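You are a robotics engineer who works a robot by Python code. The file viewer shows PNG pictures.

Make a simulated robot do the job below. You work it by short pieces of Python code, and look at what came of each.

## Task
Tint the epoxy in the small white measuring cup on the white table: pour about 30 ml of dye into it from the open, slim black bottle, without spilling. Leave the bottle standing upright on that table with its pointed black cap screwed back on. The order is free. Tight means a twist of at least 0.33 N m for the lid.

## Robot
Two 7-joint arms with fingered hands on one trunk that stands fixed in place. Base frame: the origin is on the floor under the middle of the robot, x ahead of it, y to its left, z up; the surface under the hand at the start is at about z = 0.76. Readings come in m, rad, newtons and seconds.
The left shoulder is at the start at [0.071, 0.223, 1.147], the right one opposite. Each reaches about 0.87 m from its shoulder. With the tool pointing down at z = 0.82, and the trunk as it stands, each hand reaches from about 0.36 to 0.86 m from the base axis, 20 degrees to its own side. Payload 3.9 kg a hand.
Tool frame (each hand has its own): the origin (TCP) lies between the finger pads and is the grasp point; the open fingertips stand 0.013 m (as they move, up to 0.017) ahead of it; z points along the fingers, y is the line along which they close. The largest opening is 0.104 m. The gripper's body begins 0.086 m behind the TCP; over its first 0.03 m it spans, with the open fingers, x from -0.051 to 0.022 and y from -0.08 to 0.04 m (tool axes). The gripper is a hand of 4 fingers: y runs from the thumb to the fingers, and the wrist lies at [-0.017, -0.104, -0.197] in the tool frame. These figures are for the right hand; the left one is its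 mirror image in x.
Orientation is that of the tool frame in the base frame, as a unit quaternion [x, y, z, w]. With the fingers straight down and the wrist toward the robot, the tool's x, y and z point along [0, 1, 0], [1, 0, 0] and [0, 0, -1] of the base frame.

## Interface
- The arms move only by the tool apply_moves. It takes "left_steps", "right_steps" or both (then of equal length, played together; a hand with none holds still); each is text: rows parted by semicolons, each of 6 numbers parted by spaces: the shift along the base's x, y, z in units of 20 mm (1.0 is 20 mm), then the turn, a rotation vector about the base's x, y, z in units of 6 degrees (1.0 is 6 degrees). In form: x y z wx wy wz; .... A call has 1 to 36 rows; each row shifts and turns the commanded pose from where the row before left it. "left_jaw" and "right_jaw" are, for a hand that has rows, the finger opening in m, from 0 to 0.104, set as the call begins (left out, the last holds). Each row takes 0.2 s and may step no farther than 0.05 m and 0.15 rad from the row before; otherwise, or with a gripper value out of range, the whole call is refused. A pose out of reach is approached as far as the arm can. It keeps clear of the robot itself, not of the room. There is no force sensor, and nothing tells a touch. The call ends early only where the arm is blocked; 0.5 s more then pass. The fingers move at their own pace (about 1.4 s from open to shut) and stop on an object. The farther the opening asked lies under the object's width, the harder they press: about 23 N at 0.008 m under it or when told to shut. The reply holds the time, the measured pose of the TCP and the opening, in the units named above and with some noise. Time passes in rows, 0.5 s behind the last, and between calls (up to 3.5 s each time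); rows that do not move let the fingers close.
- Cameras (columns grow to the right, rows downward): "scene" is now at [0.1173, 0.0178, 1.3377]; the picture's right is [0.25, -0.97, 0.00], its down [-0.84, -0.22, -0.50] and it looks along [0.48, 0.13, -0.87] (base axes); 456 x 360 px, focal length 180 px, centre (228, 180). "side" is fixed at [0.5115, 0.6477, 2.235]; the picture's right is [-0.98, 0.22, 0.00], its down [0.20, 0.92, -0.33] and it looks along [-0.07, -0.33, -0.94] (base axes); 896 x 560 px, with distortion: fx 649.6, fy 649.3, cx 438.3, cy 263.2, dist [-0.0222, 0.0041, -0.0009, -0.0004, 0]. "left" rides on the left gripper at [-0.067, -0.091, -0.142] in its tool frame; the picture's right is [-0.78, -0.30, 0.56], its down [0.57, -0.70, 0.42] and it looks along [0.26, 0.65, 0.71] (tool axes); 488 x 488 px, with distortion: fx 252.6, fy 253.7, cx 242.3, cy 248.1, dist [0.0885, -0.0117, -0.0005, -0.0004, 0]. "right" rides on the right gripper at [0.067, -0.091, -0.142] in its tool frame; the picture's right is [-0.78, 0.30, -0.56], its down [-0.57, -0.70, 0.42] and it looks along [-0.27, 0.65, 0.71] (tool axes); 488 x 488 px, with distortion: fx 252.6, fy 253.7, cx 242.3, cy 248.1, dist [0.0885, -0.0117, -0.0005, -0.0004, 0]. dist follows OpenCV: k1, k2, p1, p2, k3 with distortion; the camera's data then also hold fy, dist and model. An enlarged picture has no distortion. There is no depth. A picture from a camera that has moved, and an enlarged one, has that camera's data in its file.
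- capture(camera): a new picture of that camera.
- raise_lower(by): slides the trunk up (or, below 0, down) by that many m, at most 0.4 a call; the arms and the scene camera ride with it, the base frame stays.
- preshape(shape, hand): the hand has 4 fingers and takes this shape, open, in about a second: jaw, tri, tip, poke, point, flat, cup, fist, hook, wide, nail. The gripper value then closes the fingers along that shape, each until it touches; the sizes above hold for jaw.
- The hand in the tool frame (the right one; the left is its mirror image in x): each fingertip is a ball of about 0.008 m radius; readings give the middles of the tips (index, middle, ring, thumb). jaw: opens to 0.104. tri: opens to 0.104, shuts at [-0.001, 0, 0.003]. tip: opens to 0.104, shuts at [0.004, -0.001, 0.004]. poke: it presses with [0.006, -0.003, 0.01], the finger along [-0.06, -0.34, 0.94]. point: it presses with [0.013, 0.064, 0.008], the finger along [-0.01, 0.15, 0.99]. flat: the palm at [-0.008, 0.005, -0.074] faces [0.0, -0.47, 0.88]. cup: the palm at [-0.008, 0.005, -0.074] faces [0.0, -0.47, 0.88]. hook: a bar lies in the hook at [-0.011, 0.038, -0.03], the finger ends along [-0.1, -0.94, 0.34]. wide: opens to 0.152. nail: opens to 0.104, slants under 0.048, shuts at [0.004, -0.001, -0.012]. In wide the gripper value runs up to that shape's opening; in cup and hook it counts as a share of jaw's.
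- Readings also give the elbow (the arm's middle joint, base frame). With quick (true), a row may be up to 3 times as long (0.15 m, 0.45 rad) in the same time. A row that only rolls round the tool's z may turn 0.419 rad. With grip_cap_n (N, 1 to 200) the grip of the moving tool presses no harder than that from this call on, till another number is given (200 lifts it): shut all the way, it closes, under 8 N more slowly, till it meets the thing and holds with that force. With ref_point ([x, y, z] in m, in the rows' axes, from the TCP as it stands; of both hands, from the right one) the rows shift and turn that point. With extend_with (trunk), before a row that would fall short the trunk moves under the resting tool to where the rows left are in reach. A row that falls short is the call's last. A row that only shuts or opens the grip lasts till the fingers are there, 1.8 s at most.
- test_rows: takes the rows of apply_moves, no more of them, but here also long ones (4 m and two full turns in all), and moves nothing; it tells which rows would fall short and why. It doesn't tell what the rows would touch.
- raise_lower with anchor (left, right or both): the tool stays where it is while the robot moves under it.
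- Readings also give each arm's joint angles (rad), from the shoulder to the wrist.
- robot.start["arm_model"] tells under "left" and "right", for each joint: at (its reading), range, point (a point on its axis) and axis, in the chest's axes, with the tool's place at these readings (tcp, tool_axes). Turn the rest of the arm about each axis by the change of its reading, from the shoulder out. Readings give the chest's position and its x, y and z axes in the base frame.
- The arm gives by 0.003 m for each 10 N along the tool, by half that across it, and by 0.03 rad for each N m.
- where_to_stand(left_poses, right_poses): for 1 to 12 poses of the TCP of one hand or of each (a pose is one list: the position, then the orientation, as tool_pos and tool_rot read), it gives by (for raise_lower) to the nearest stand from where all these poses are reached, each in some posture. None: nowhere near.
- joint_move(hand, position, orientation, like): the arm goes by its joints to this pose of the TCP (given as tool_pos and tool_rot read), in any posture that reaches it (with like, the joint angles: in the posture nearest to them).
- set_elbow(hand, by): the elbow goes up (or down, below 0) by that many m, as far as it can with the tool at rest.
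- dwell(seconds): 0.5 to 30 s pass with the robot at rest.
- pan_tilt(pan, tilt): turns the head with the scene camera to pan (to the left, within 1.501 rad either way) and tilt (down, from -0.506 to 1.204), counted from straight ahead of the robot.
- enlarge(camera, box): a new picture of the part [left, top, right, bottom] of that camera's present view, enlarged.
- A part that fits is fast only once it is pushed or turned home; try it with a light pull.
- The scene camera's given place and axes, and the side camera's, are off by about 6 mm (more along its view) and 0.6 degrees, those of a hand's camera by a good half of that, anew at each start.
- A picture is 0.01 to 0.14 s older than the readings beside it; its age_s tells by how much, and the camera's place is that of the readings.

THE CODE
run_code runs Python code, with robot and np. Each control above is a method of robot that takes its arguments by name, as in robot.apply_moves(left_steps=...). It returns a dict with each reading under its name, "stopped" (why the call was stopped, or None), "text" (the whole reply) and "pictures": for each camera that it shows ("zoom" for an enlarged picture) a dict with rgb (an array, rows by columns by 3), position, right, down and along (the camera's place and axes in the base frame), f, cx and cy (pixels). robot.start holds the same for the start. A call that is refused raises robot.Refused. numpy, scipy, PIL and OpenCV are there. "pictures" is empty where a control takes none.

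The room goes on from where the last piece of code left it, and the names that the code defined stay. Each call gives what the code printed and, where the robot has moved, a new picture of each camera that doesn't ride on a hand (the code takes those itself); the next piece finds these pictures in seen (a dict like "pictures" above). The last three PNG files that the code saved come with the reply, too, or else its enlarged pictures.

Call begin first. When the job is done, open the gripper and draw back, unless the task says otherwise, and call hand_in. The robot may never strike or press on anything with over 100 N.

Request:
begin()

```text
The code runs in /workdir/runs/start0.
clock: 0.0
left_tool_pos: [0.4053, 0.4678, 1.2074]
left_tool_rot: [0.707, 0.707, 0.0, 0.0]
left_width: 0.1037
left_shape: jaw
left_fingertips: [[-0.0126, 0.0598, 0.0035], [0.0106, 0.0595, 0.0045], [0.035, 0.0598, -0.0002], [-0.0003, -0.0603, 0.0007]]
left_joint angles: [0.026, 1.398, 0.894, 2.042, 1.56, -1.873, 0.354]
left_elbow: [0.0927, 0.5109, 1.1207]
right_tool_pos: [0.5379, 0.0584, 1.145]
right_tool_rot: [0.707, 0.707, 0.0, 0.0]
right_width: 0.1036
right_shape: jaw
right_fingertips: [[0.0122, 0.0592, 0.0022], [-0.0118, 0.0611, 0.0042], [-0.0355, 0.0587, 0.0003], [0.0001, -0.0602, 0.0007]]
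right_joint angles: [1.759, 0.705, -1.04, 1.529, -1.901, 1.655, -1.995]
right_elbow: [0.3579, -0.2818, 1.26]
trunk travel left (down, up): [-0.6, 0.34]
chest position: [0.0003, -0.0005, 1.1459]
chest axes: [[1.0, -0.0004, -0.0002], [0.0004, 1.0, -0.0002], [0.0002, 0.0002, 1.0]]
head pan, tilt: [0.258, 1.049]
at 0 s; pictures: scene, side
```

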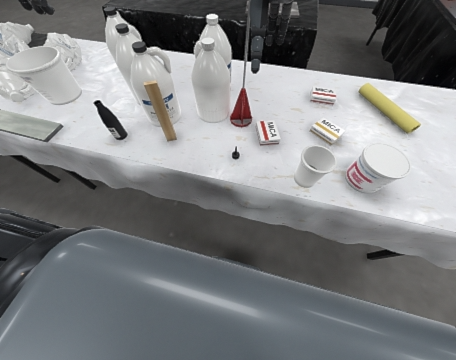

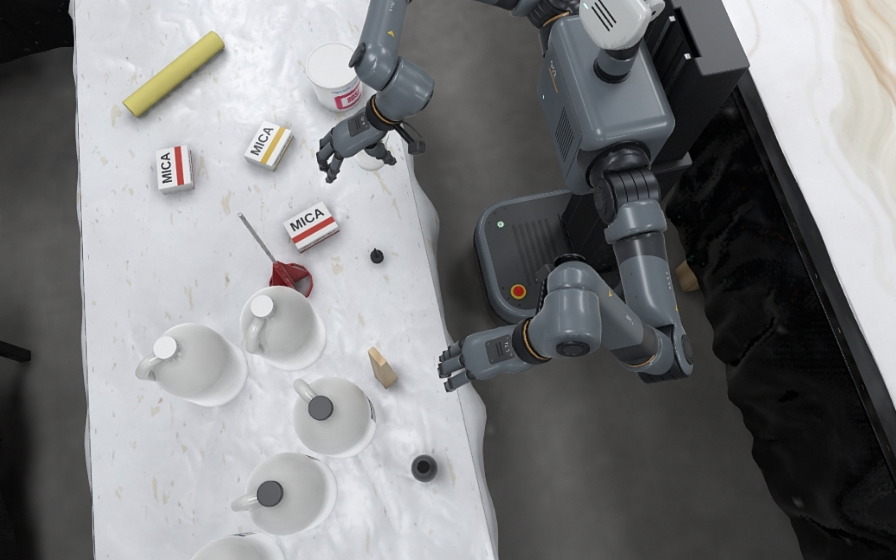

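```python
import json
print({k:(v if k not in('pictures',) else list(v)) for k,v in robot.start.items()})
for k,p in robot.start['pictures'].items():
    print(k,{a:b for a,b in p.items() if a!='rgb'})
r=robot.enlarge(camera='scene',box=[70,70,170,170])
r=robot.enlarge(camera='scene',box=[205,120,275,190])
r=robot.enlarge(camera='scene',box=[280,130,360,210])
print(r['text']); print({a:b for a,b in r['pictures']['zoom'].items() if a!='rgb'}, r['pictures']['zoom']['rgb'].shape)
```

```text
{'stopped': None, 'text': 'clock: 0.0\nleft_tool_pos: [0.4053, 0.4678, 1.2074]\nleft_tool_rot: [0.707, 0.707, 0.0, 0.0]\nleft_width: 0.1037\nleft_shape: jaw\nleft_fingertips: [[-0.0126, 0.0598, 0.0035], [0.0106, 0.0595, 0.0045], [0.035, 0.0598, -0.0002], [-0.0003, -0.0603, 0.0007]]\nleft_joint angles: [0.026, 1.398, 0.894, 2.042, 1.56, -1.873, 0.354]\nleft_elbow: [0.0927, 0.5109, 1.1207]\nright_tool_pos: [0.5379, 0.0584, 1.145]\nright_tool_rot: [0.707, 0.707, 0.0, 0.0]\nright_width: 0.1036\nright_shape: jaw\nright_fingertips: [[0.0122, 0.0592, 0.0022], [-0.0118, 0.0611, 0.0042], [-0.0355, 0.0587, 0.0003], [0.0001, -0.0602, 0.0007]]\nright_joint angles: [1.759, 0.705, -1.04, 1.529, -1.901, 1.655, -1.995]\nright_elbow: [0.3579, -0.2818, 1.26]\ntrunk travel left (down, up): [-0.6, 0.34]\nchest position: [0.0003, -0.0005, 1.1459]\nchest axes: [[1.0, -0.0004, -0.0002], [0.0004, 1.0, -0.0002], [0.0002, 0.0002, 1.0]]\nhead pan, tilt: [0.258, 1.049]', 'clock': 0.0, 'left_tool_pos': [0.4053, 0.4678, 1.2074], 'left_tool_rot': [0.707, 0.707, 0.0, 0.0], 'left_width': 0.1037, 'left_shape': 'jaw', 'left_fingertips': [[-0.0126, 0.0598, 0.0035], [0.0106, 0.0595, 0.0045], [0.035, 0.0598, -0.0002], [-0.0003, -0.0603, 0.0007]], 'left_joint angles': [0.026, 1.398, 0.894, 2.042, 1.56, -1.873, 0.354], 'left_elbow':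 [0.0927, 0.5109, 1.1207], 'right_tool_pos': [0.5379, 0.0584, 1.145], 'right_tool_rot': [0.707, 0.707, 0.0, 0.0], 'right_width': 0.1036, 'right_shape': 'jaw', 'right_fingertips': [[0.0122, 0.0592, 0.0022], [-0.0118, 0.0611, 0.0042], [-0.0355, 0.0587, 0.0003], [0.0001, -0.0602, 0.0007]], 'right_joint angles': [1.759, 0.705, -1.04, 1.529, -1.901, 1.655, -1.995], 'right_elbow': [0.3579, -0.2818, 1.26], 'trunk travel left (down, up)': [-0.6, 0.34], 'chest position': [0.0003, -0.0005, 1.1459], 'chest axes': [[1.0, -0.0004, -0.0002], [0.0004, 1.0, -0.0002], [0.0002, 0.0002, 1.0]], 'head pan, tilt': [0.258, 1.049], 'pictures': ['scene', 'right', 'left', 'side'], 'arm_model': {'left': {'at': [0.02635, 1.39766, 0.89396, 2.04169, 1.55945, -1.87239, 0.3543], 'range': [[-1.15192, 2.96706], [-0.40143, 2.56563], [-2.56563, 2.56563], [0.03491, 2.51327], [-2.86234, 2.86234], [-2.00713, 2.00713], [-3.00197, 3.00197]], 'point': [[0.0698, 0.1534, 0.0001], [0.0704, 0.2229, 0.0001], [0.0714, 0.3083, -0.0148], [0.0919, 0.5116, -0.0263], [0.159, 0.5033, 0.0644], [0.3003, 0.4842, 0.2572], [0.3334, 0.4841, 0.2133]], 'axis': [[0.0, -0.9553, -0.2957], [0.9997, -0.0078, 0.0253], [-0.012, -0.985, 0.172], [0.794, -0.1139, -0.5971], [-0.5362, 0.3316, -0.7762], [-0.2774, -0.9377, -0.209], [-0.602, 0.0002, 0.7985]], 'slides': [False, False, False, False, False, False, False], 'tcp': [0.4048, 0.4673, 0.0607], 'tool_axes': [[0.0004, 1.0, 0.0001], [1.0, -0.0004, 0.0002], [0.0002, 0.0001, -1.0]]}, 'right': {'at': [1.75877, 0.70546, -1.03969, 1.52943, -1.90066, 1.65457, -1.99404], 'range': [[-1.15192, 2.96706], [-0.40143, 2.56563], [-2.56563, 2.56563], [0.03491, 2.51327], [-2.86234, 2.86234], [-2.00713, 2.00713], [-3.00197, 3.00197]], 'point': [[0.0698, -0.1537, 0.0001], [0.09, -0.216, 0.0233], [0.1683, -0.2443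, 0.0477], [0.3582, -0.2829, 0.1135], [0.4149, -0.1946, 0.1557], [0.4342, 0.0412, 0.1945], [0.4673, 0.0412, 0.1506]], 'axis': [[0.0, -0.9554, 0.2954], [0.1869, -0.2902, -0.9385], [0.9027, -0.3261, 0.2806], [-0.3575, -0.2055, 0.911], [0.2765, 0.9085, 0.3134], [-0.7282, 0.4109, -0.5486], [0.6018, 0.0002, -0.7986]], 'slides': [False, False, False, False, False, False, False], 'tcp': [0.5386, 0.0581, -0.002], 'tool_axes': [[-0.0001, 1.0, 0.0003], [1.0, 0.0001, 0.0], [0.0, 0.0003, -1.0]]}}}
scene {'position': array([0.1173, 0.0178, 1.3377]), 'right': array([ 2.546e-01, -9.671e-01,  1.000e-04]), 'down': array([-0.8385, -0.2208, -0.4982]), 'along': array([ 0.4818,  0.1267, -0.8671]), 'f': 180.3, 'cx': 228.0, 'cy': 180.0, 'age_s': 0.041}
right {'position': array([0.4476, 0.1237, 1.2866]), 'right': array([ 0.2961, -0.7753,  0.558 ]), 'down': array([-0.7021, -0.5726, -0.4231]), 'along': array([ 0.6476, -0.2665, -0.7139]), 'f': 252.6, 'cx': 242.3, 'cy': 248.1, 'fy': 253.7, 'dist': array([ 0.0885, -0.0117, -0.0005, -0.0004,  0.    ]), 'model': 'radial', 'age_s': 0.039}
left {'position': array([0.3146, 0.4016, 1.349 ]), 'right': array([-0.2973, -0.7752, -0.5574]), 'down': array([-0.7009,  0.5736, -0.424 ]), 'along': array([ 0.6484,  0.2645, -0.7138]), 'f': 252.6, 'cx': 242.3, 'cy': 248.1, 'fy': 253.7, 'dist': array([ 0.0885, -0.0117, -0.0005, -0.0004,  0.    ]), 'model': 'radial', 'age_s': 0.025}
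side {'position': array([0.5115, 0.6477, 2.235 ]), 'right': array([-0.9764,  0.2158,  0.    ]), 'down': array([ 0.2035,  0.9206, -0.3333]), 'along': array([-0.0719, -0.3255, -0.9428]), 'f': 649.6, 'cx': 438.3, 'cy': 263.2, 'fy': 649.3, 'dist': array([-0.0222,  0.0041, -0.0009, -0.0004,  0.    ]), 'model': 'radial', 'age_s': 0.043}
4.50 times; it has an f, cx and cy of its own
{'position': array([0.1173, 0.0178, 1.3377]), 'right': array([ 2.546e-01, -9.671e-01,  1.000e-04]), 'down': array([-0.8385, -0.2208, -0.4982]), 'along': array([ 0.4818,  0.1267, -0.8671]), 'f': 811.2, 'cx': -186.0, 'cy': 225.0, 'age_s': 0.041} (360, 456, 3)
at 0 s; pictures: 002_zoom.png, 003_zoom.png, 004_zoom.png
```

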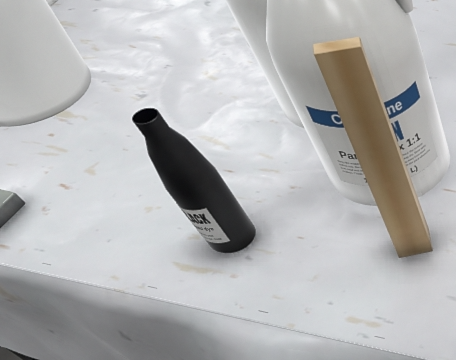

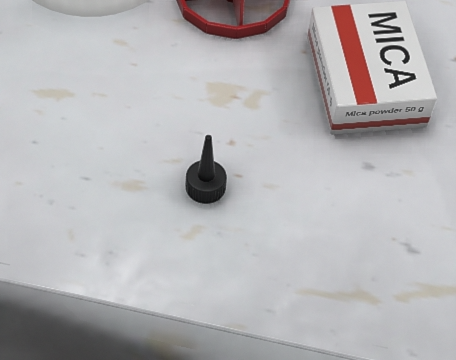

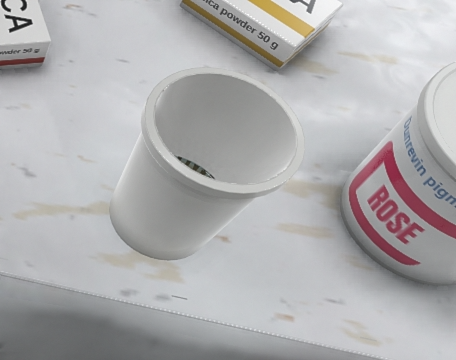

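```python
import cv2
from PIL import Image
from scipy.spatial.transform import Rotation as Rot
def ray(p,u,v):
    fx=p['f']; fy=p.get('fy',fx)
    if 'dist' in p:
        K=np.array([[fx,0,p['cx']],[0,fy,p['cy']],[0,0,1]])
        x,y=cv2.undistortPoints(np.array([[[u,v]]],float),K,np.array(p['dist'],float))[0,0]
    else: x,y=(u-p['cx'])/fx,(v-p['cy'])/fy
    d=x*np.array(p['right'])+y*np.array(p['down'])+np.array(p['along'])
    return np.array(p['position'],float),d/np.linalg.norm(d)
def hit(p,u,v,z):
    o,d=ray(p,u,v); return o+d*(z-o[2])/d[2]
def proj(p,X):
    X=np.atleast_2d(np.array(X,float))-np.array(p['position'])
    c=np.stack([X@np.array(p['right']),X@np.array(p['down']),X@np.array(p['along'])],1)
    fx=p['f']; fy=p.get('fy',fx)
    K=np.array([[fx,0,p['cx']],[0,fy,p['cy']],[0,0,1]])
    return cv2.projectPoints(c,np.zeros(3),np.zeros(3),K,np.array(p.get('dist',np.zeros(5)),float))[0][:,0]
def tri(obs):
    A=np.zeros((3,3));b=np.zeros(3);R=[]
    for p,u,v in obs:
        o,d=ray(p,u,v);M=np.eye(3)-np.outer(d,d);A+=M;b+=M@o;R.append((o,M))
    X=np.linalg.solve(A,b)
    return X,[float(np.linalg.norm(M@(X-o))) for o,M in R]
def save(p,name,scale=1):
    im=Image.fromarray(np.asarray(p['rgb'] if isinstance(p,dict) else p).astype(np.uint8))
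    if scale!=1: im=im.resize((int(im.width*scale),int(im.height*scale)),Image.LANCZOS)
    im.save(name)
def zoom(cam,box):
    return robot.enlarge(camera=cam,box=[int(b) for b in box])['pictures']['zoom']
def cap(cam):
    return robot.capture(camera=cam)['pictures'][cam]
np.set_printoptions(precision=4,suppress=True)
S=robot.start['pictures']
save(S['left'],'l.png');save(S['right'],'r.png')
zs=zoom('side',[340,200,500,500]); save(zs,'zs.png')
```

```text
at 0 s; pictures: l.png, r.png, zs.png
```

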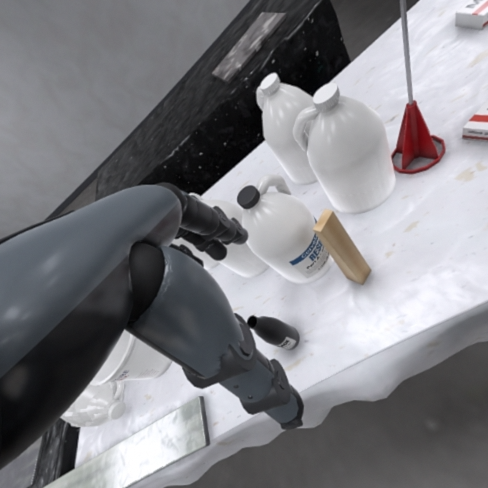

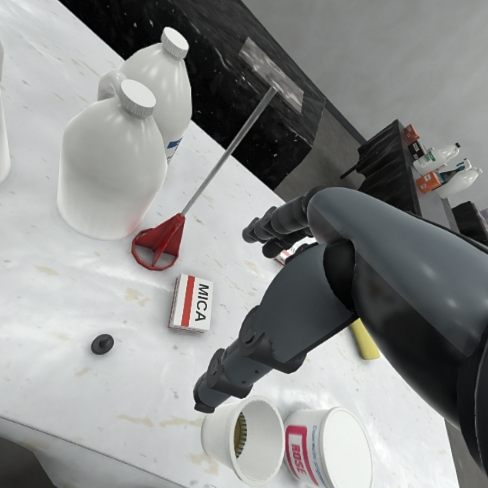

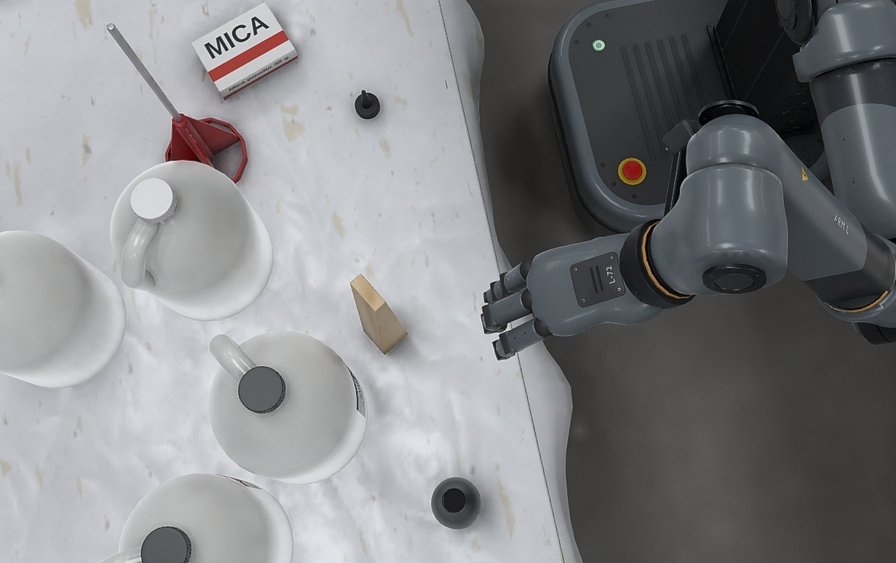

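```python
zb1=zoom('scene',[80,90,140,150]); zb2=zoom('side',[370,430,480,500]); zb3=zoom('left',[235,295,315,375])
save(zb1,'a.png',2);save(zb2,'b.png');save(zb3,'c.png',2)
for z in (zb1,zb2,zb3): print(z['rgb'].shape,z['f'])
```

```text
(360, 456, 3) 1081.6
(563, 896, 3) 5174.0
(488, 488, 3) 1554.3
at 0 s; pictures: a.png, b.png, c.png
```

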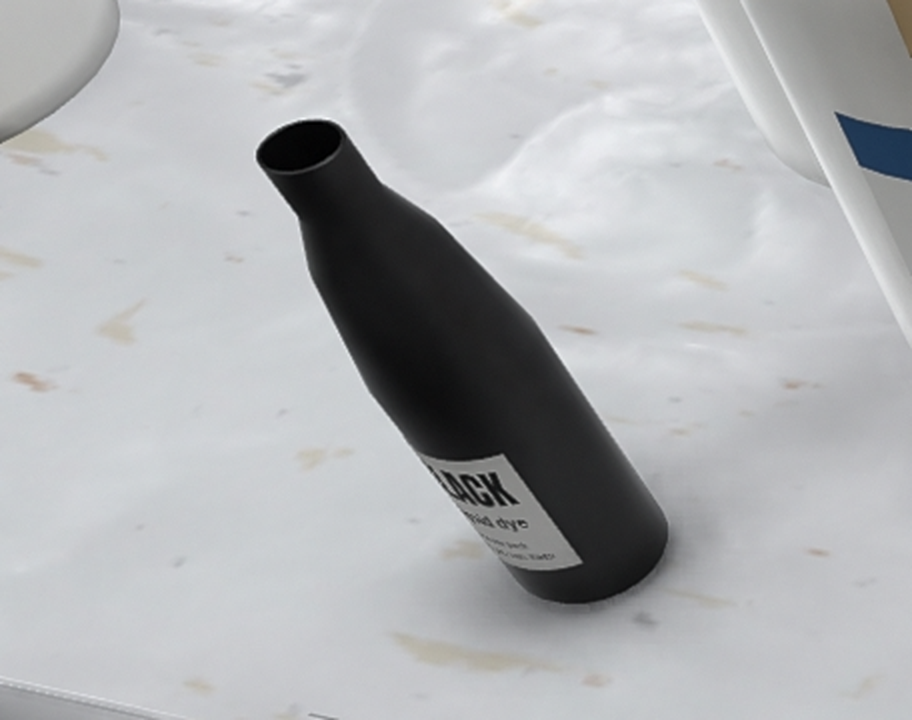

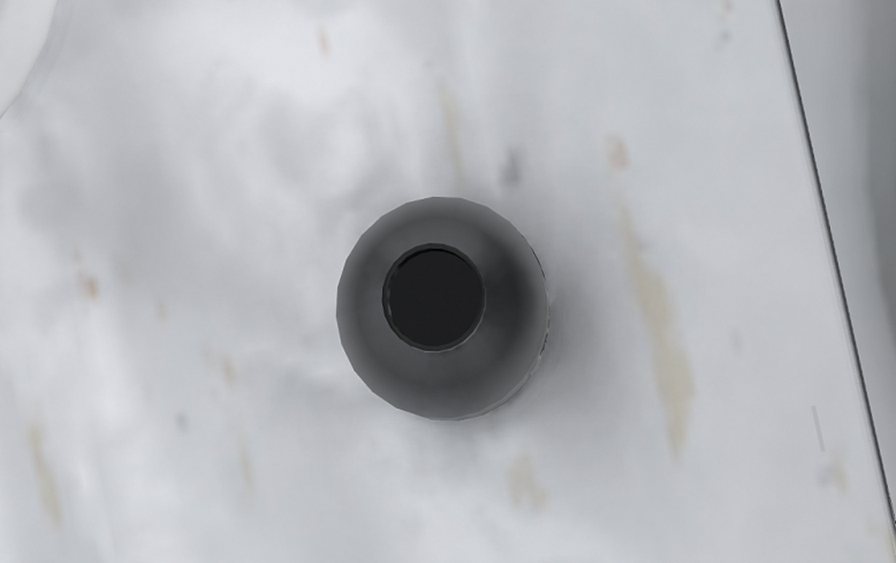

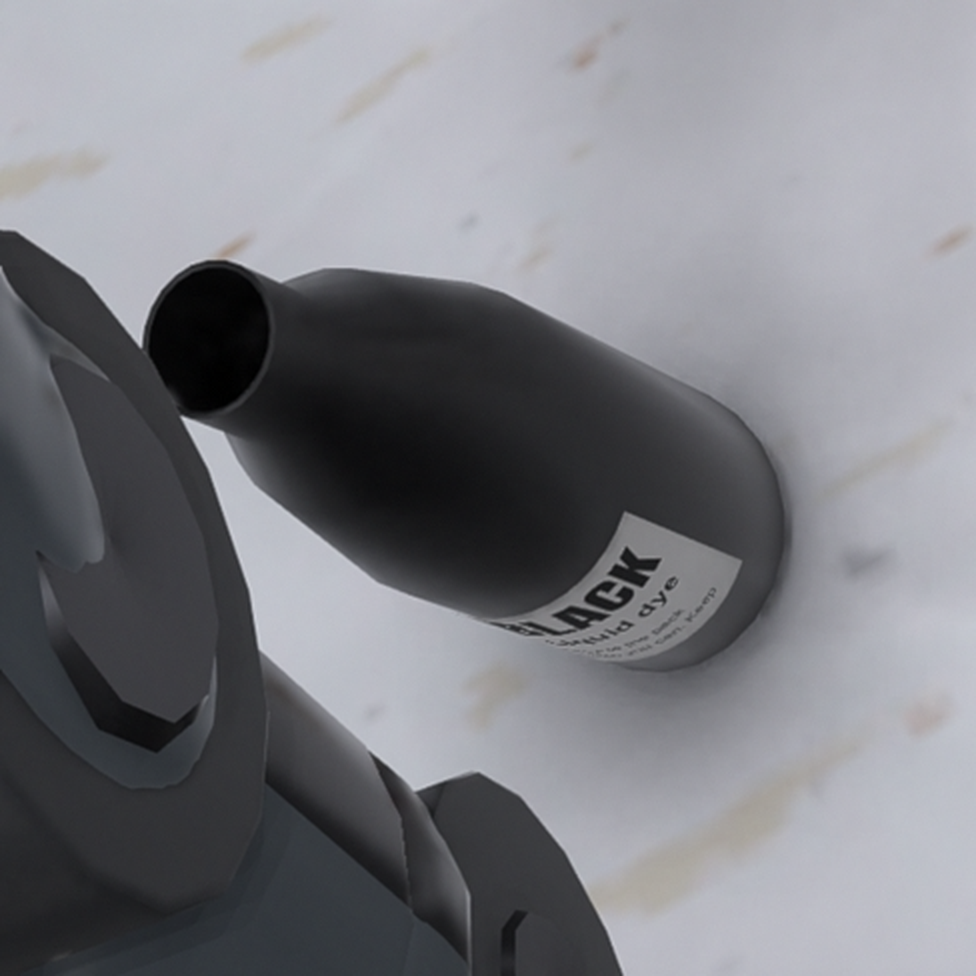

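```python
print('mouth',tri([(zb1,301/2,146/2),(zb2,434,297),(zb3,209/2,337/2)]))
print('mouth',tri([(zb2,434,297),(zb3,209/2,337/2)]),tri([(zb1,301/2,146/2),(zb2,434,297)]))
print('dark mark',tri([(zb1,644/2,619/2),(zb2,512,166),(zb3,862/2,560/2)]))
print('red mark',tri([(zb1,597/2,680/2),(zb2,617,153),(zb3,927/2,714/2)]))
print('red mark2',tri([(zb1,31/2,381/2),(zb3,234/2,246/2)]))
zc1=zoom('scene',[205,125,265,185]); zc2=zoom('side',[325,220,430,290]); zc3=zoom('right',[62,304,142,384])
save(zc1,'a.png',2);save(zc2,'b.png');save(zc3,'c.png',2)
```

```text
mouth (array([0.5293, 0.5973, 0.9287]), [0.000955801350451603, 0.0006864763487307107, 0.0016026479578403383])
mouth (array([0.5292, 0.5976, 0.9273]), [0.0010535662197557326, 0.0010535662197557639]) (array([0.53  , 0.5969, 0.9292]), [8.042152879923036e-05, 8.042152879909771e-05])
dark mark (array([0.5038, 0.5622, 0.7651]), [0.0017336861182907979, 0.0006514037447875379, 0.0023670973288903462])
red mark (array([0.4754, 0.5645, 0.7639]), [0.0023248355388129495, 0.0001362501760645998, 0.0024274403889236033])
red mark2 (array([0.4609, 0.5727, 0.9669]), [0.051966421615525026, 0.051966421615524915])
at 0 s; pictures: a.png, b.png, c.png
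```

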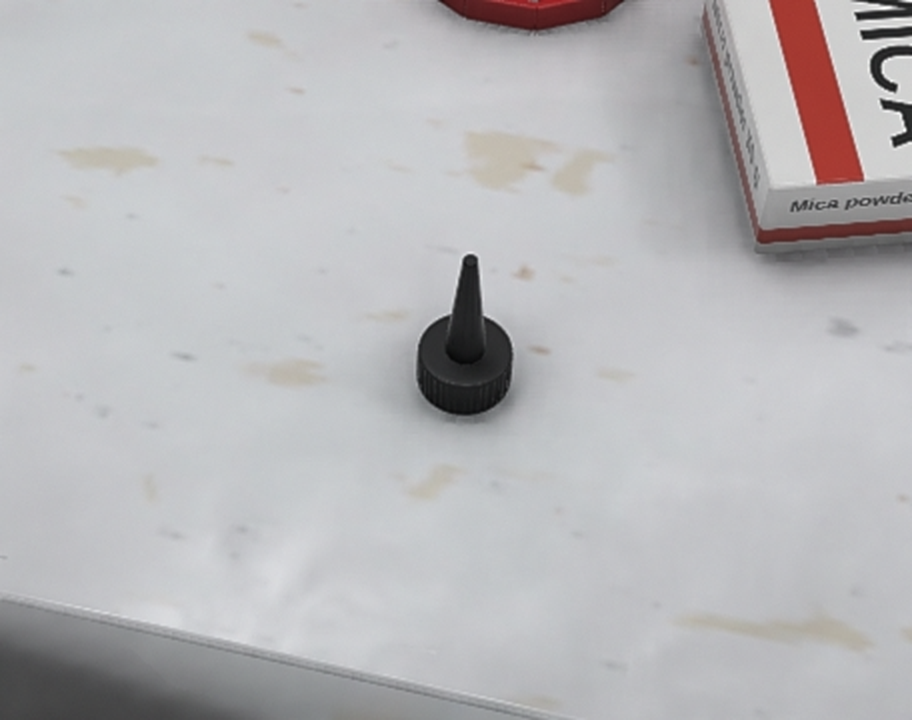

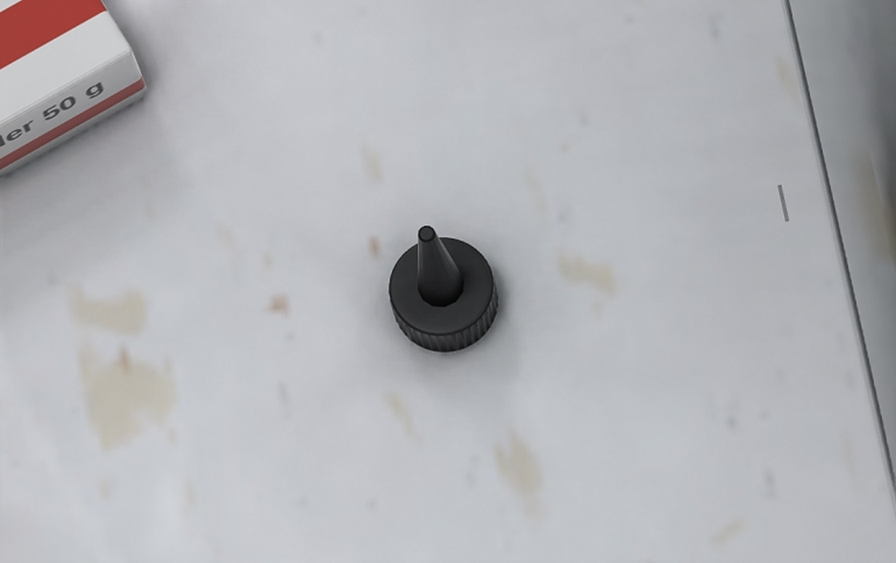

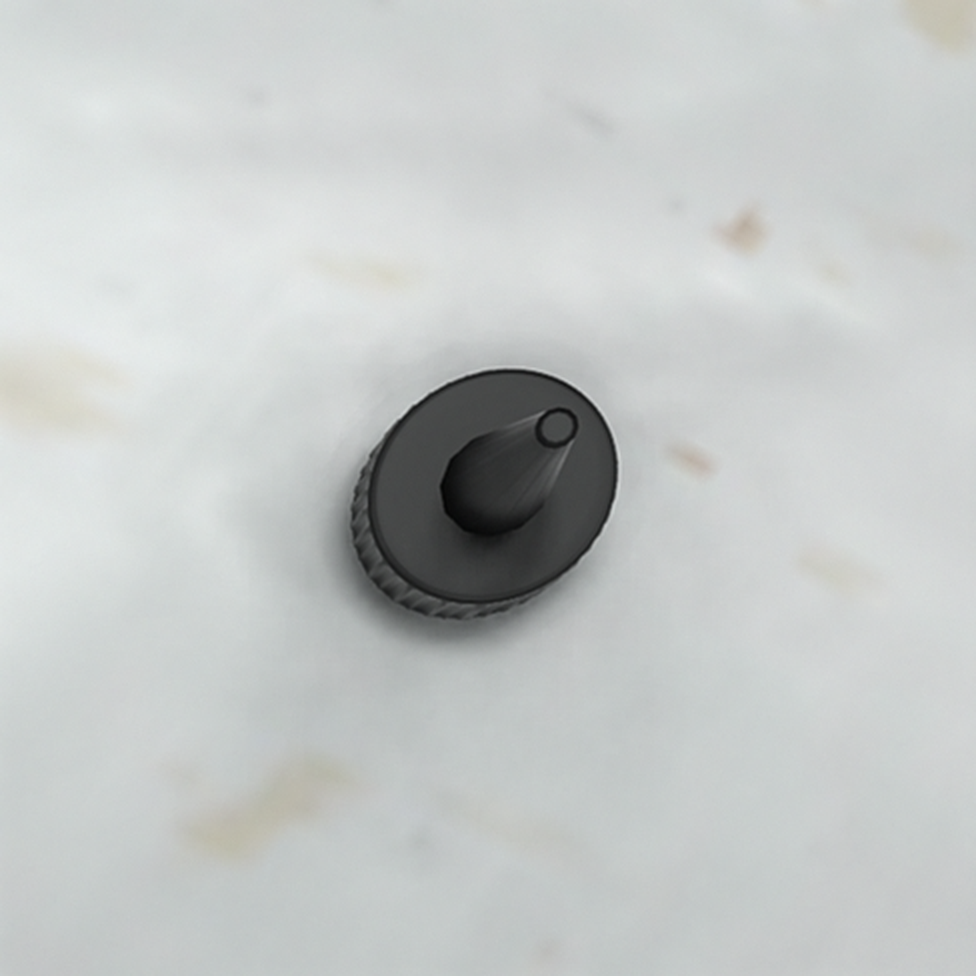

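```python
print('tip',tri([(zc1,470/2,260/2),(zc2,427,233),(zc3,557/2,427/2)]))
print('top',tri([(zc1,465/2,350/2),(zc2,441,286),(zc3,494/2,485/2)]))
print('mark',tri([(zc1,524/2,272/2),(zc2,278,304),(zc3,744/2,231/2)]))
print('mark',tri([(zc1,540/2,350/2),(zc2,375,246),(zc3,692/2,459/2)]))
print('cap dia', 97/2/zc1['f']*np.linalg.norm(np.array([.55,.1,.78])-zc1['position']), 106/zc2['f']*np.linalg.norm(np.array([.55,.1,.78])-zc2['position']))
print('mouth dia',104/zb2['f']*(2.235-.929)/ -ray(zb2,434,297)[1][2]*1, 'body',214/zb2['f']*(2.235-.85))
zu1=zoom('scene',[285,135,345,195]); zu3=zoom('right',[190,385,300,488])
save(zu1,'a.png',2);save(zu3,'c.png',2)
```

```text
tip (array([0.5432, 0.0978, 0.8316]), [0.0021309991313717136, 0.0031667984981217485, 0.004856746456578256])
top (array([0.5432, 0.0978, 0.7876]), [0.0019592423199130743, 0.003228613353989591, 0.004823816503729889])
mark (array([0.591 , 0.088 , 0.7742]), [0.0024033774324001608, 0.002428551607475781, 0.004337601447114908])
mark (array([0.5603, 0.0761, 0.774 ]), [0.0021618332017796214, 0.0031509203327096226, 0.004901769542313541])
cap dia 0.031865987355854615 0.03154758461204085
mouth dia 0.02627368759412612 body 0.057284499420177805
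at 0 s; pictures: a.png, c.png
```

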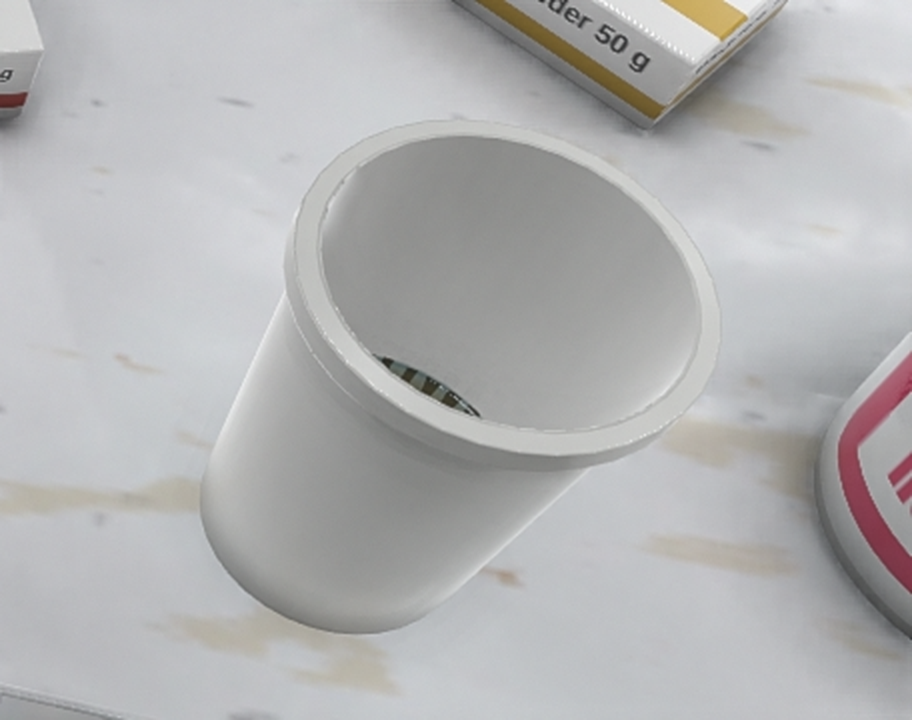

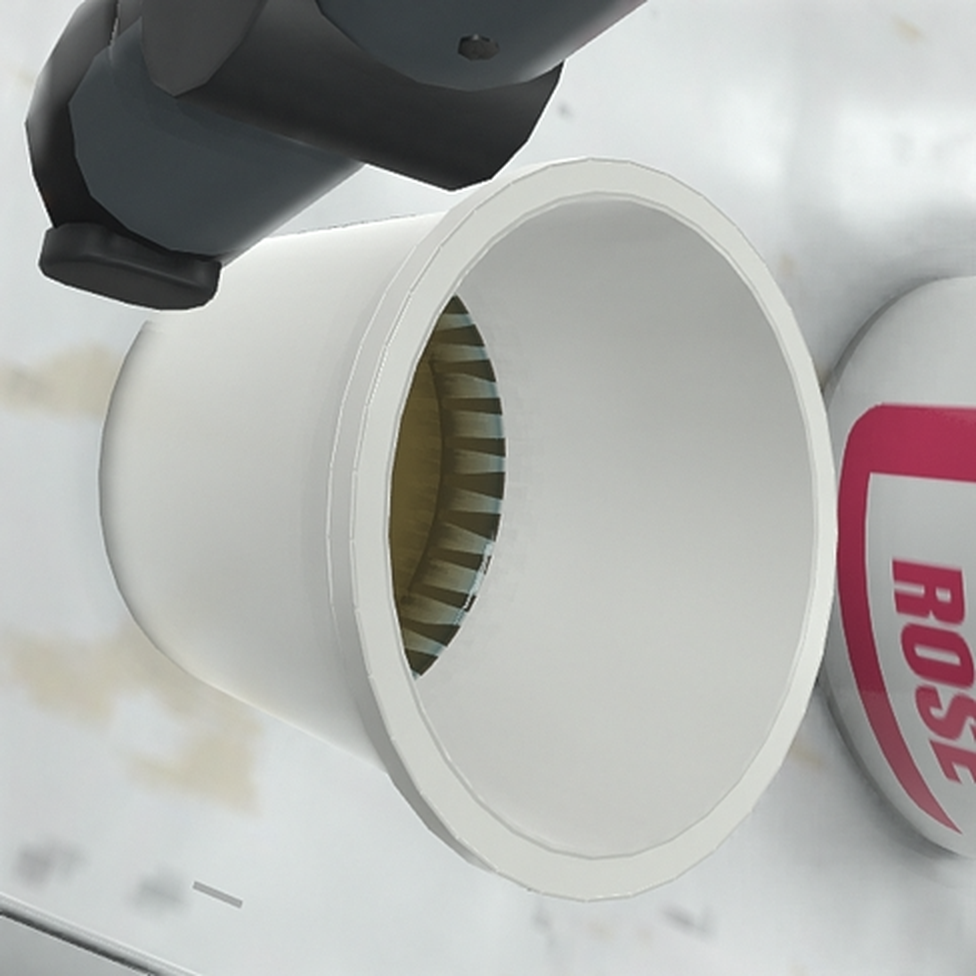

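```python
from scipy.optimize import least_squares
def fitcircle(obs,x0,fixz=None):
    def res(x):
        z=x[2] if fixz is None else fixz
        return [np.linalg.norm(hit(p,u,v,z)[:2]-x[:2])-x[3] for p,pts in obs for u,v in pts]
    s=least_squares(res,x0); return s.x,np.std(s.fun)
rim1=np.array([(460,120),(600,157),(720,310),(660,428),(550,456),(400,407),(294,255),(340,160)])/2
rim3=np.array([(595,157),(760,240),(836,520),(770,770),(590,901),(430,800),(351,500),(430,235)])/2
print(fitcircle([(zu1,rim1),(zu3,rim3)],[.52,-.15,.87,.045]))
sc,sd,L,Rr=S['scene'],S['side'],S['left'],S['right']
print('stick top',tri([(sc,150,83),(sd,373,351),(L,323,221)]))
print('stick base',hit(sc,171,138,.762),hit(sd,390,383,.762))
print('mixer top',tri([(sd,240,215),(Rr,275,88)]),'base',hit(Rr,155,252,.77),hit(sc,241,119,.77))
print('rose top',tri([(sc,386,160),(sd,331,66)]))
print('jug1 cap',tri([(sc,139,46),(sd,320,407),(L,248,196)]))
print('jug2 cap',tri([(sc,208,43),(sd,262,306),(L,326,94)]))
print('edge',hit(sc,200,175,.762),hit(sc,60,145,.762),hit(sc,400,220,.762),hit(sd,460,400,.762),hit(sd,425,230,.762))
print('plate',hit(sc,62,125,.77),hit(sc,47,141,.77),hit(sc,0,110,.77),'bucket',hit(sc,62,95,.762))
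print('mica',hit(sc,268,131,.79),hit(sc,327,129,.79))
```

```text
(array([ 0.5152, -0.1705,  0.8866,  0.0536]), np.float64(0.000809998968123448))
stick top (array([0.5729, 0.3799, 1.0077]), [0.004288623835255189, 0.010099413558955078, 0.006068143758314634])
stick base [0.5746 0.3887 0.762 ] [0.5678 0.3962 0.762 ]
mixer top (array([0.7544, 0.1197, 1.1804]), [0.00017936432839739985, 0.00017936432839723903]) base [0.7513 0.118  0.77  ] [0.7543 0.1248 0.77  ]
rose top (array([ 0.556 , -0.3689,  0.8937]), [0.004467642912518435, 0.004467642912518555])
jug1 cap (array([0.6863, 0.4623, 1.0485]), [0.001665422729138563, 0.002634206582657259, 0.0018822799506283117])
jug2 cap (array([0.764 , 0.2531, 1.0493]), [0.002875023145370436, 0.003003871403397381, 0.0004922627223338885])
edge [0.4314 0.2087 0.762 ] [0.4217 0.8178 0.762 ] [ 0.4345 -0.4798  0.762 ] [0.4219 0.4674 0.762 ] [0.4123 0.0479 0.762 ]
plate [0.5167 0.8786 0.77  ] [0.422 0.874 0.77 ] [0.5263 1.2271 0.77  ] bucket [0.7024 1.0386 0.762 ]
mica [ 0.6908 -0.003   0.79  ] [ 0.7651 -0.2401  0.79  ]
at 0 s; pictures: none, as the robot has not moved
```

```python
st={'r':robot.start}
def meas(h,r=None):
    r=r or st['r']; return np.array(r[h+'_tool_pos'],float),Rot.from_quat(r[h+'_tool_rot'])
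DOWN=Rot.from_matrix(np.array([[0,1,0],[1,0,0],[0,0,-1]]).T)
cmd={h:(meas(h)[0],DOWN) for h in('left','right')}
def rows_for(p0,R0,wps,step=0.02,rstep=0.1,nmin=1):
    rows=[]
    for p1,R1 in wps:
        d=np.array(p1)-p0; w=(R1*R0.inv()).as_rotvec()
        n=int(max(nmin,np.ceil(np.linalg.norm(d)/step),np.ceil(np.linalg.norm(w)/rstep)))
        rows+=[np.r_[d/n/0.02,np.degrees(w)/n/6]]*n
        p0,R0=np.array(p1),R1
    return rows
def txt(rows): return '; '.join(' '.join('%.5f'%v for v in r) for r in rows)
def report(h,r):
    p,R=meas(h,r)
    print(h,'t',r['clock'],'pos',p,'err mm',np.round((p-cmd[h][0])*1000,1),'rot err deg',np.round(np.degrees((R*cmd[h][1].inv()).as_rotvec()),2),'w',r[h+'_width'],'q',r[h+'_joint angles'],'stop',r['stopped'])
def play(h,rows,jaw=None,quiet=False,**kw):
    for i in range(0,len(rows),36):
        ch=rows[i:i+36]
        a={h+'_steps':txt(ch)}
        if jaw is not None and i==0: a[h+'_jaw']=jaw
        r=robot.apply_moves(**a,**kw); st['r']=r
        p,R=cmd[h]
        for row in ch:
            p=p+np.array(row[:3])*0.02; R=Rot.from_rotvec(np.radians(np.array(row[3:])*6))*R
        cmd[h]=(p,R)
        if r['stopped']:
            report(h,r); print(r['text']); cmd[h]=meas(h,r); raise RuntimeError('stopped: '+str(r['stopped']))
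    if not quiet: report(h,r)
    return r
def go(h,p=None,R=None,jaw=None,step=0.02,rstep=0.1,nmin=1,quiet=False,**kw):
    p0,R0=cmd[h]
    p=p0 if p is None else np.array(p,float); R=R0 if R is None else R
    return play(h,rows_for(p0,R0,[(p,R)],step,rstep,nmin),jaw,quiet,**kw)
def test(h,wps,step=0.05,rstep=0.15):
    p0,R0=cmd[h]
    rows=rows_for(p0,R0,wps,10,3)
    r=robot.test_rows(**{h+'_steps':txt(rows)}); print(r['text']); return r
def Rz(d): return Rot.from_euler('z',d,degrees=True)
def Ry(d): return Rot.from_euler('y',d,degrees=True)
def Rx(d): return Rot.from_euler('x',d,degrees=True)
CAM={'right':np.array([0.067,-0.091,-0.142]),'left':np.array([-0.067,-0.091,-0.142])}
cup=np.array([0.515,-0.1705,0.887])
tp=np.array([0.50,-0.165,1.16])-DOWN.apply(CAM['right'])
print(tp)
test('right',[(np.array([tp[0],tp[1],1.145]),DOWN),(tp,DOWN)])
```

```text
[ 0.591 -0.232  1.018]
every row is in reach
right fingertips at the last pose, as now bent (base frame): [[0.651, -0.22, 1.015], [0.652, -0.243, 1.014], [0.651, -0.267, 1.018], [0.532, -0.232, 1.017]]
at 0 s; pictures: scene, side
```

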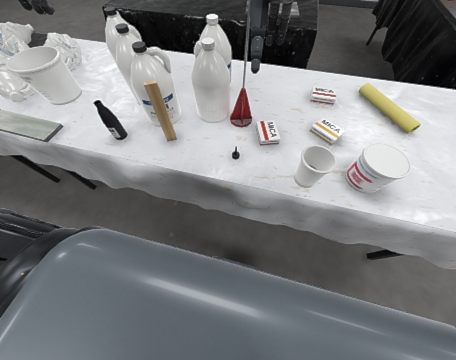

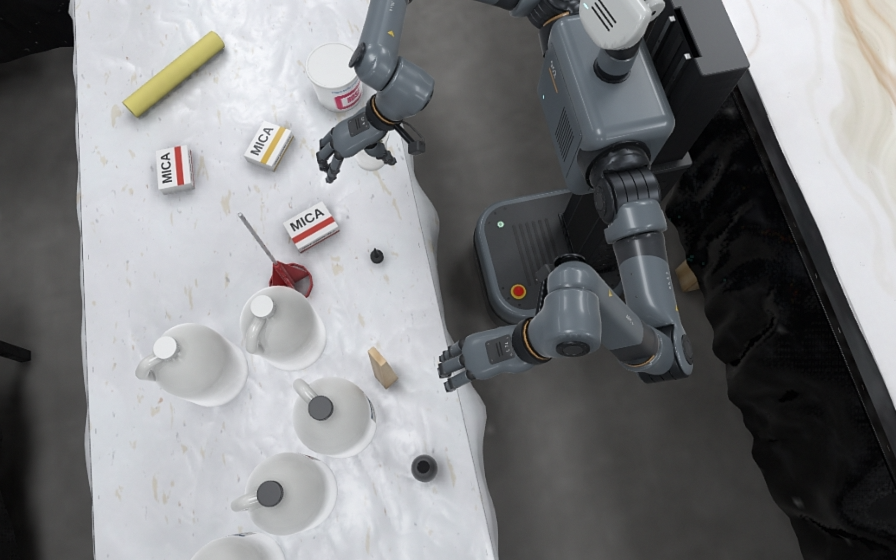

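```python
go('right',[tp[0],tp[1],1.145]); go('right',tp)
def zat(cam,X,half,p=None):
    p=p or cap(cam); u,v=proj(p,X)[0]
    H,W=p['rgb'].shape[:2]
    return zoom(cam,[max(0,u-half),max(0,v-half),min(W,u+half),min(H,v+half)])
pA=cap('right'); save(pA,'a.png')
cA=zat('right',[.515,-.17,.86],70,pA); save(cA,'b.png',2)
```

```text
right t 3.5 pos [ 0.5909 -0.2335  1.144 ] err mm [-0.1 -1.5 -1. ] rot err deg [ 0.08 -0.08  0.  ] w 0.1036 q [1.398, 1.419, -0.887, 1.641, -1.688, 1.401, -2.569] stop None
right t 5.5 pos [ 0.5923 -0.2342  1.0179] err mm [ 1.3 -2.2 -0.1] rot err deg [0. 0. 0.] w 0.1036 q [1.18, 1.443, -0.96, 1.785, -1.82, 1.159, -2.454] stop None
at 5 s; pictures: scene, side, a.png, b.png
```

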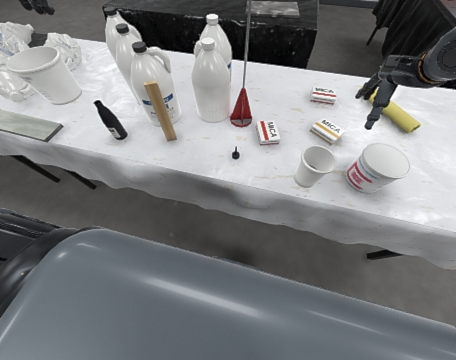

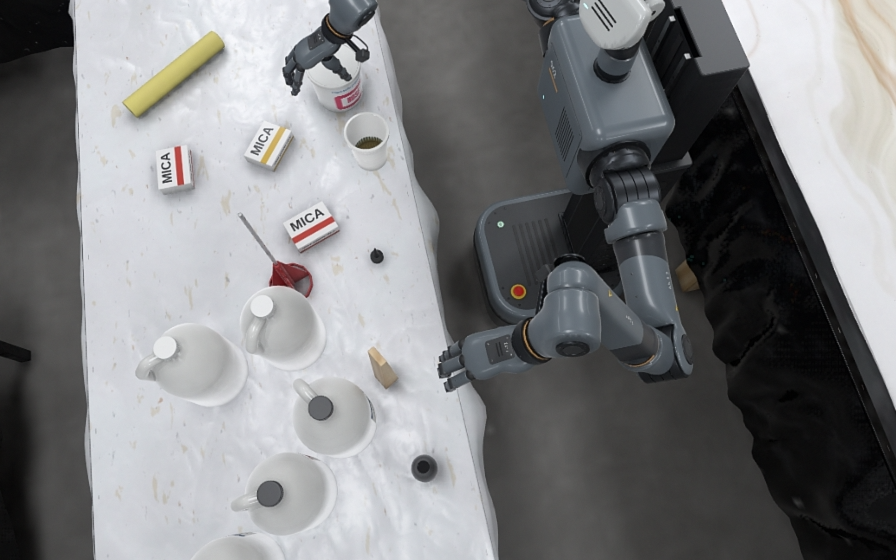

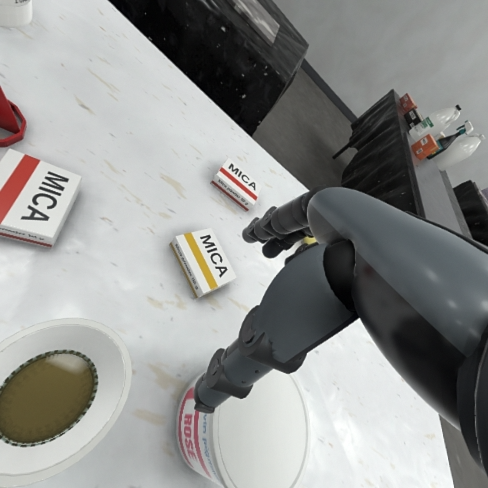

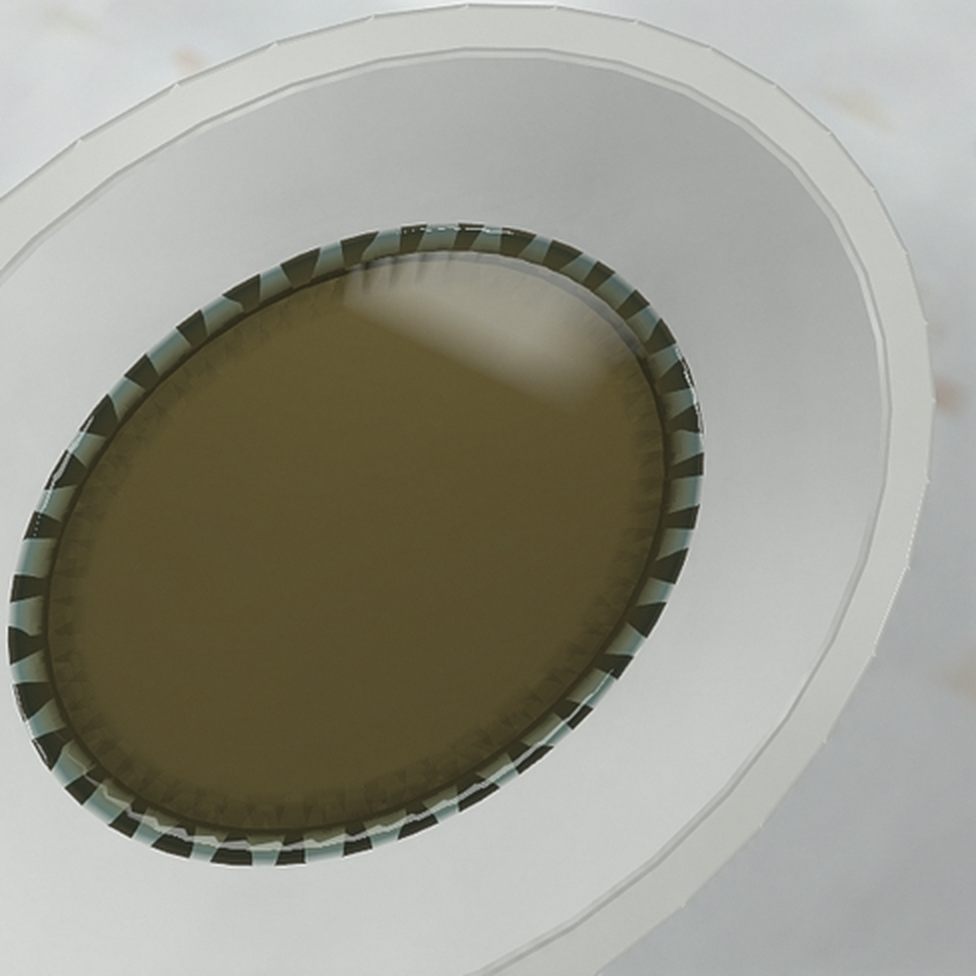

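```python
VR=[('right',S['right'],None),('right',pA,cA)]
sideCup0=zoom('side',[320,105,415,175]); save(sideCup0,'s.png')
def campose(h,cpos,R): return np.array(cpos)-R.apply(CAM[h])
poses=[]
for cpos,R in [((0.47,-0.19,1.17),Rz(0)*Ry(15)*Rx(10)*DOWN),((0.50,-0.25,1.17),Rz(45)*Ry(10)*DOWN),((0.46,-0.10,1.17),Rz(-30)*Ry(10)*DOWN),((0.44,-0.17,1.14),Rz(25)*Ry(15)*DOWN)]:
    poses.append((campose('right',cpos,R),R)); print(poses[-1][0])
test('right',poses)
```

```text
[ 0.5187 -0.2313  1.0001]
[ 0.5933 -0.2514  1.0144]
[ 0.4828 -0.1905  1.0144]
[ 0.5147 -0.2091  0.9793]
right hand would fall short: row 2, 3 (row 2: joint 7 at its end (1 is at the shoulder); short by 0.041 m and 0.436 rad; another posture of the arm reaches the last pose; with extend_with the robot looks for a place from which the rows are in reach)
right fingertips at the last pose, as now bent (base frame): [[0.561, -0.175, 0.961], [0.571, -0.196, 0.96], [0.582, -0.217, 0.964], [0.462, -0.234, 0.994]]
at 5 s; pictures: scene, side, s.png
```

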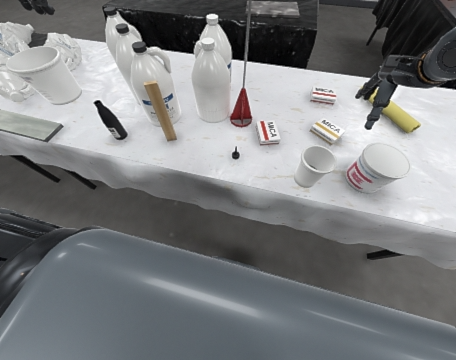

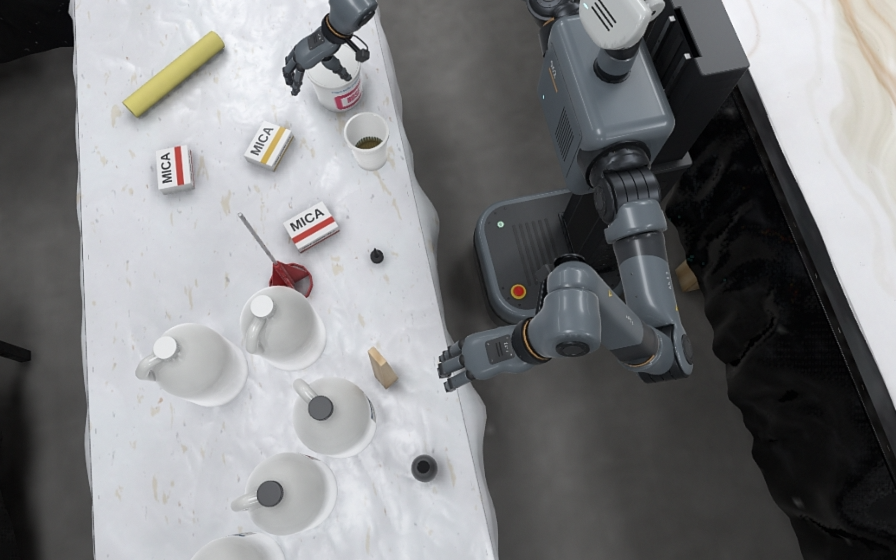

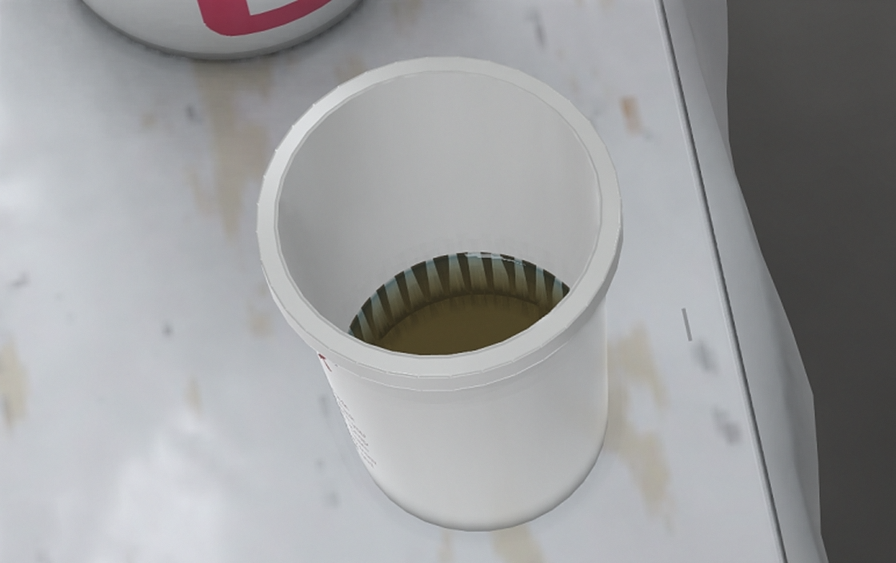

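```python
AM=robot.start['arm_model']
def fk(h,q,chest=None,full=False):
    m=AM[h]; chest=np.array(st['r']['chest position']) if chest is None else chest
    Rm=np.eye(3); t=np.zeros(3); pts=[];axs=[]
    for i in range(7):
        a=np.array(m['axis'][i]);a=a/np.linalg.norm(a); p=np.array(m['point'][i])
        pts.append(Rm@p+t+chest); axs.append(Rm@a)
        Ri=Rot.from_rotvec(a*(q[i]-m['at'][i])).as_matrix()
        t=Rm@(p-Ri@p)+t; Rm=Rm@Ri
    P=Rm@np.array(m['tcp'])+t+chest; T=Rot.from_matrix(Rm@np.array(m['tool_axes']).T)
    return (P,T,pts,axs) if full else (P,T)
print(fk('right',st['r']['right_joint angles'])[0],meas('right')[0],(fk('right',st['r']['right_joint angles'])[1]*meas('right')[1].inv()).as_rotvec())
def ik(h,p,R,q0,chest=None,wq=0.002,margin=0.03):
    rg=np.array(AM[h]['range']); q0=np.clip(np.array(q0,float),rg[:,0]+margin+1e-3,rg[:,1]-margin-1e-3)
    def f(q):
        P,T=fk(h,q,chest); return np.r_[(P-p),0.3*(T*R.inv()).as_rotvec(),wq*(q-q0)]
    s=least_squares(f,q0,bounds=(rg[:,0]+margin,rg[:,1]-margin))
    return s.x,np.linalg.norm(s.fun[:6])
for i,(p,R) in enumerate([poses[0],poses[2]]):
    go('right',p,R); robot.dwell(seconds=0.5)
    pp=cap('right'); zz=zat('right',[.515,-.17,.86],75,pp); VR.append(('right',pp,zz))
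save(np.hstack([VR[2][1]['rgb'],VR[3][1]['rgb']]),'a.png'); save(np.hstack([VR[2][2]['rgb'],VR[3][2]['rgb']]),'b.png')
```

```text
[ 0.5915 -0.234   1.0169] [ 0.5923 -0.2342  1.0179] [ 0.0001 -0.0004  0.002 ]
right t 6.8 pos [ 0.519  -0.2337  1.0017] err mm [ 0.3 -2.4  1.6] rot err deg [ 0.23 -0.07 -0.03] w 0.1038 q [1.059, 1.573, -0.929, 1.843, -1.491, 1.192, -2.506] stop None
right t 8.8 pos [ 0.4836 -0.1902  1.0138] err mm [ 0.8  0.3 -0.6] rot err deg [ 0.04 -0.43 -0.2 ] w 0.1038 q [1.271, 1.415, -0.967, 2.058, -1.824, 1.623, -1.703] stop None
at 9 s; pictures: scene, side, a.png, b.png
```

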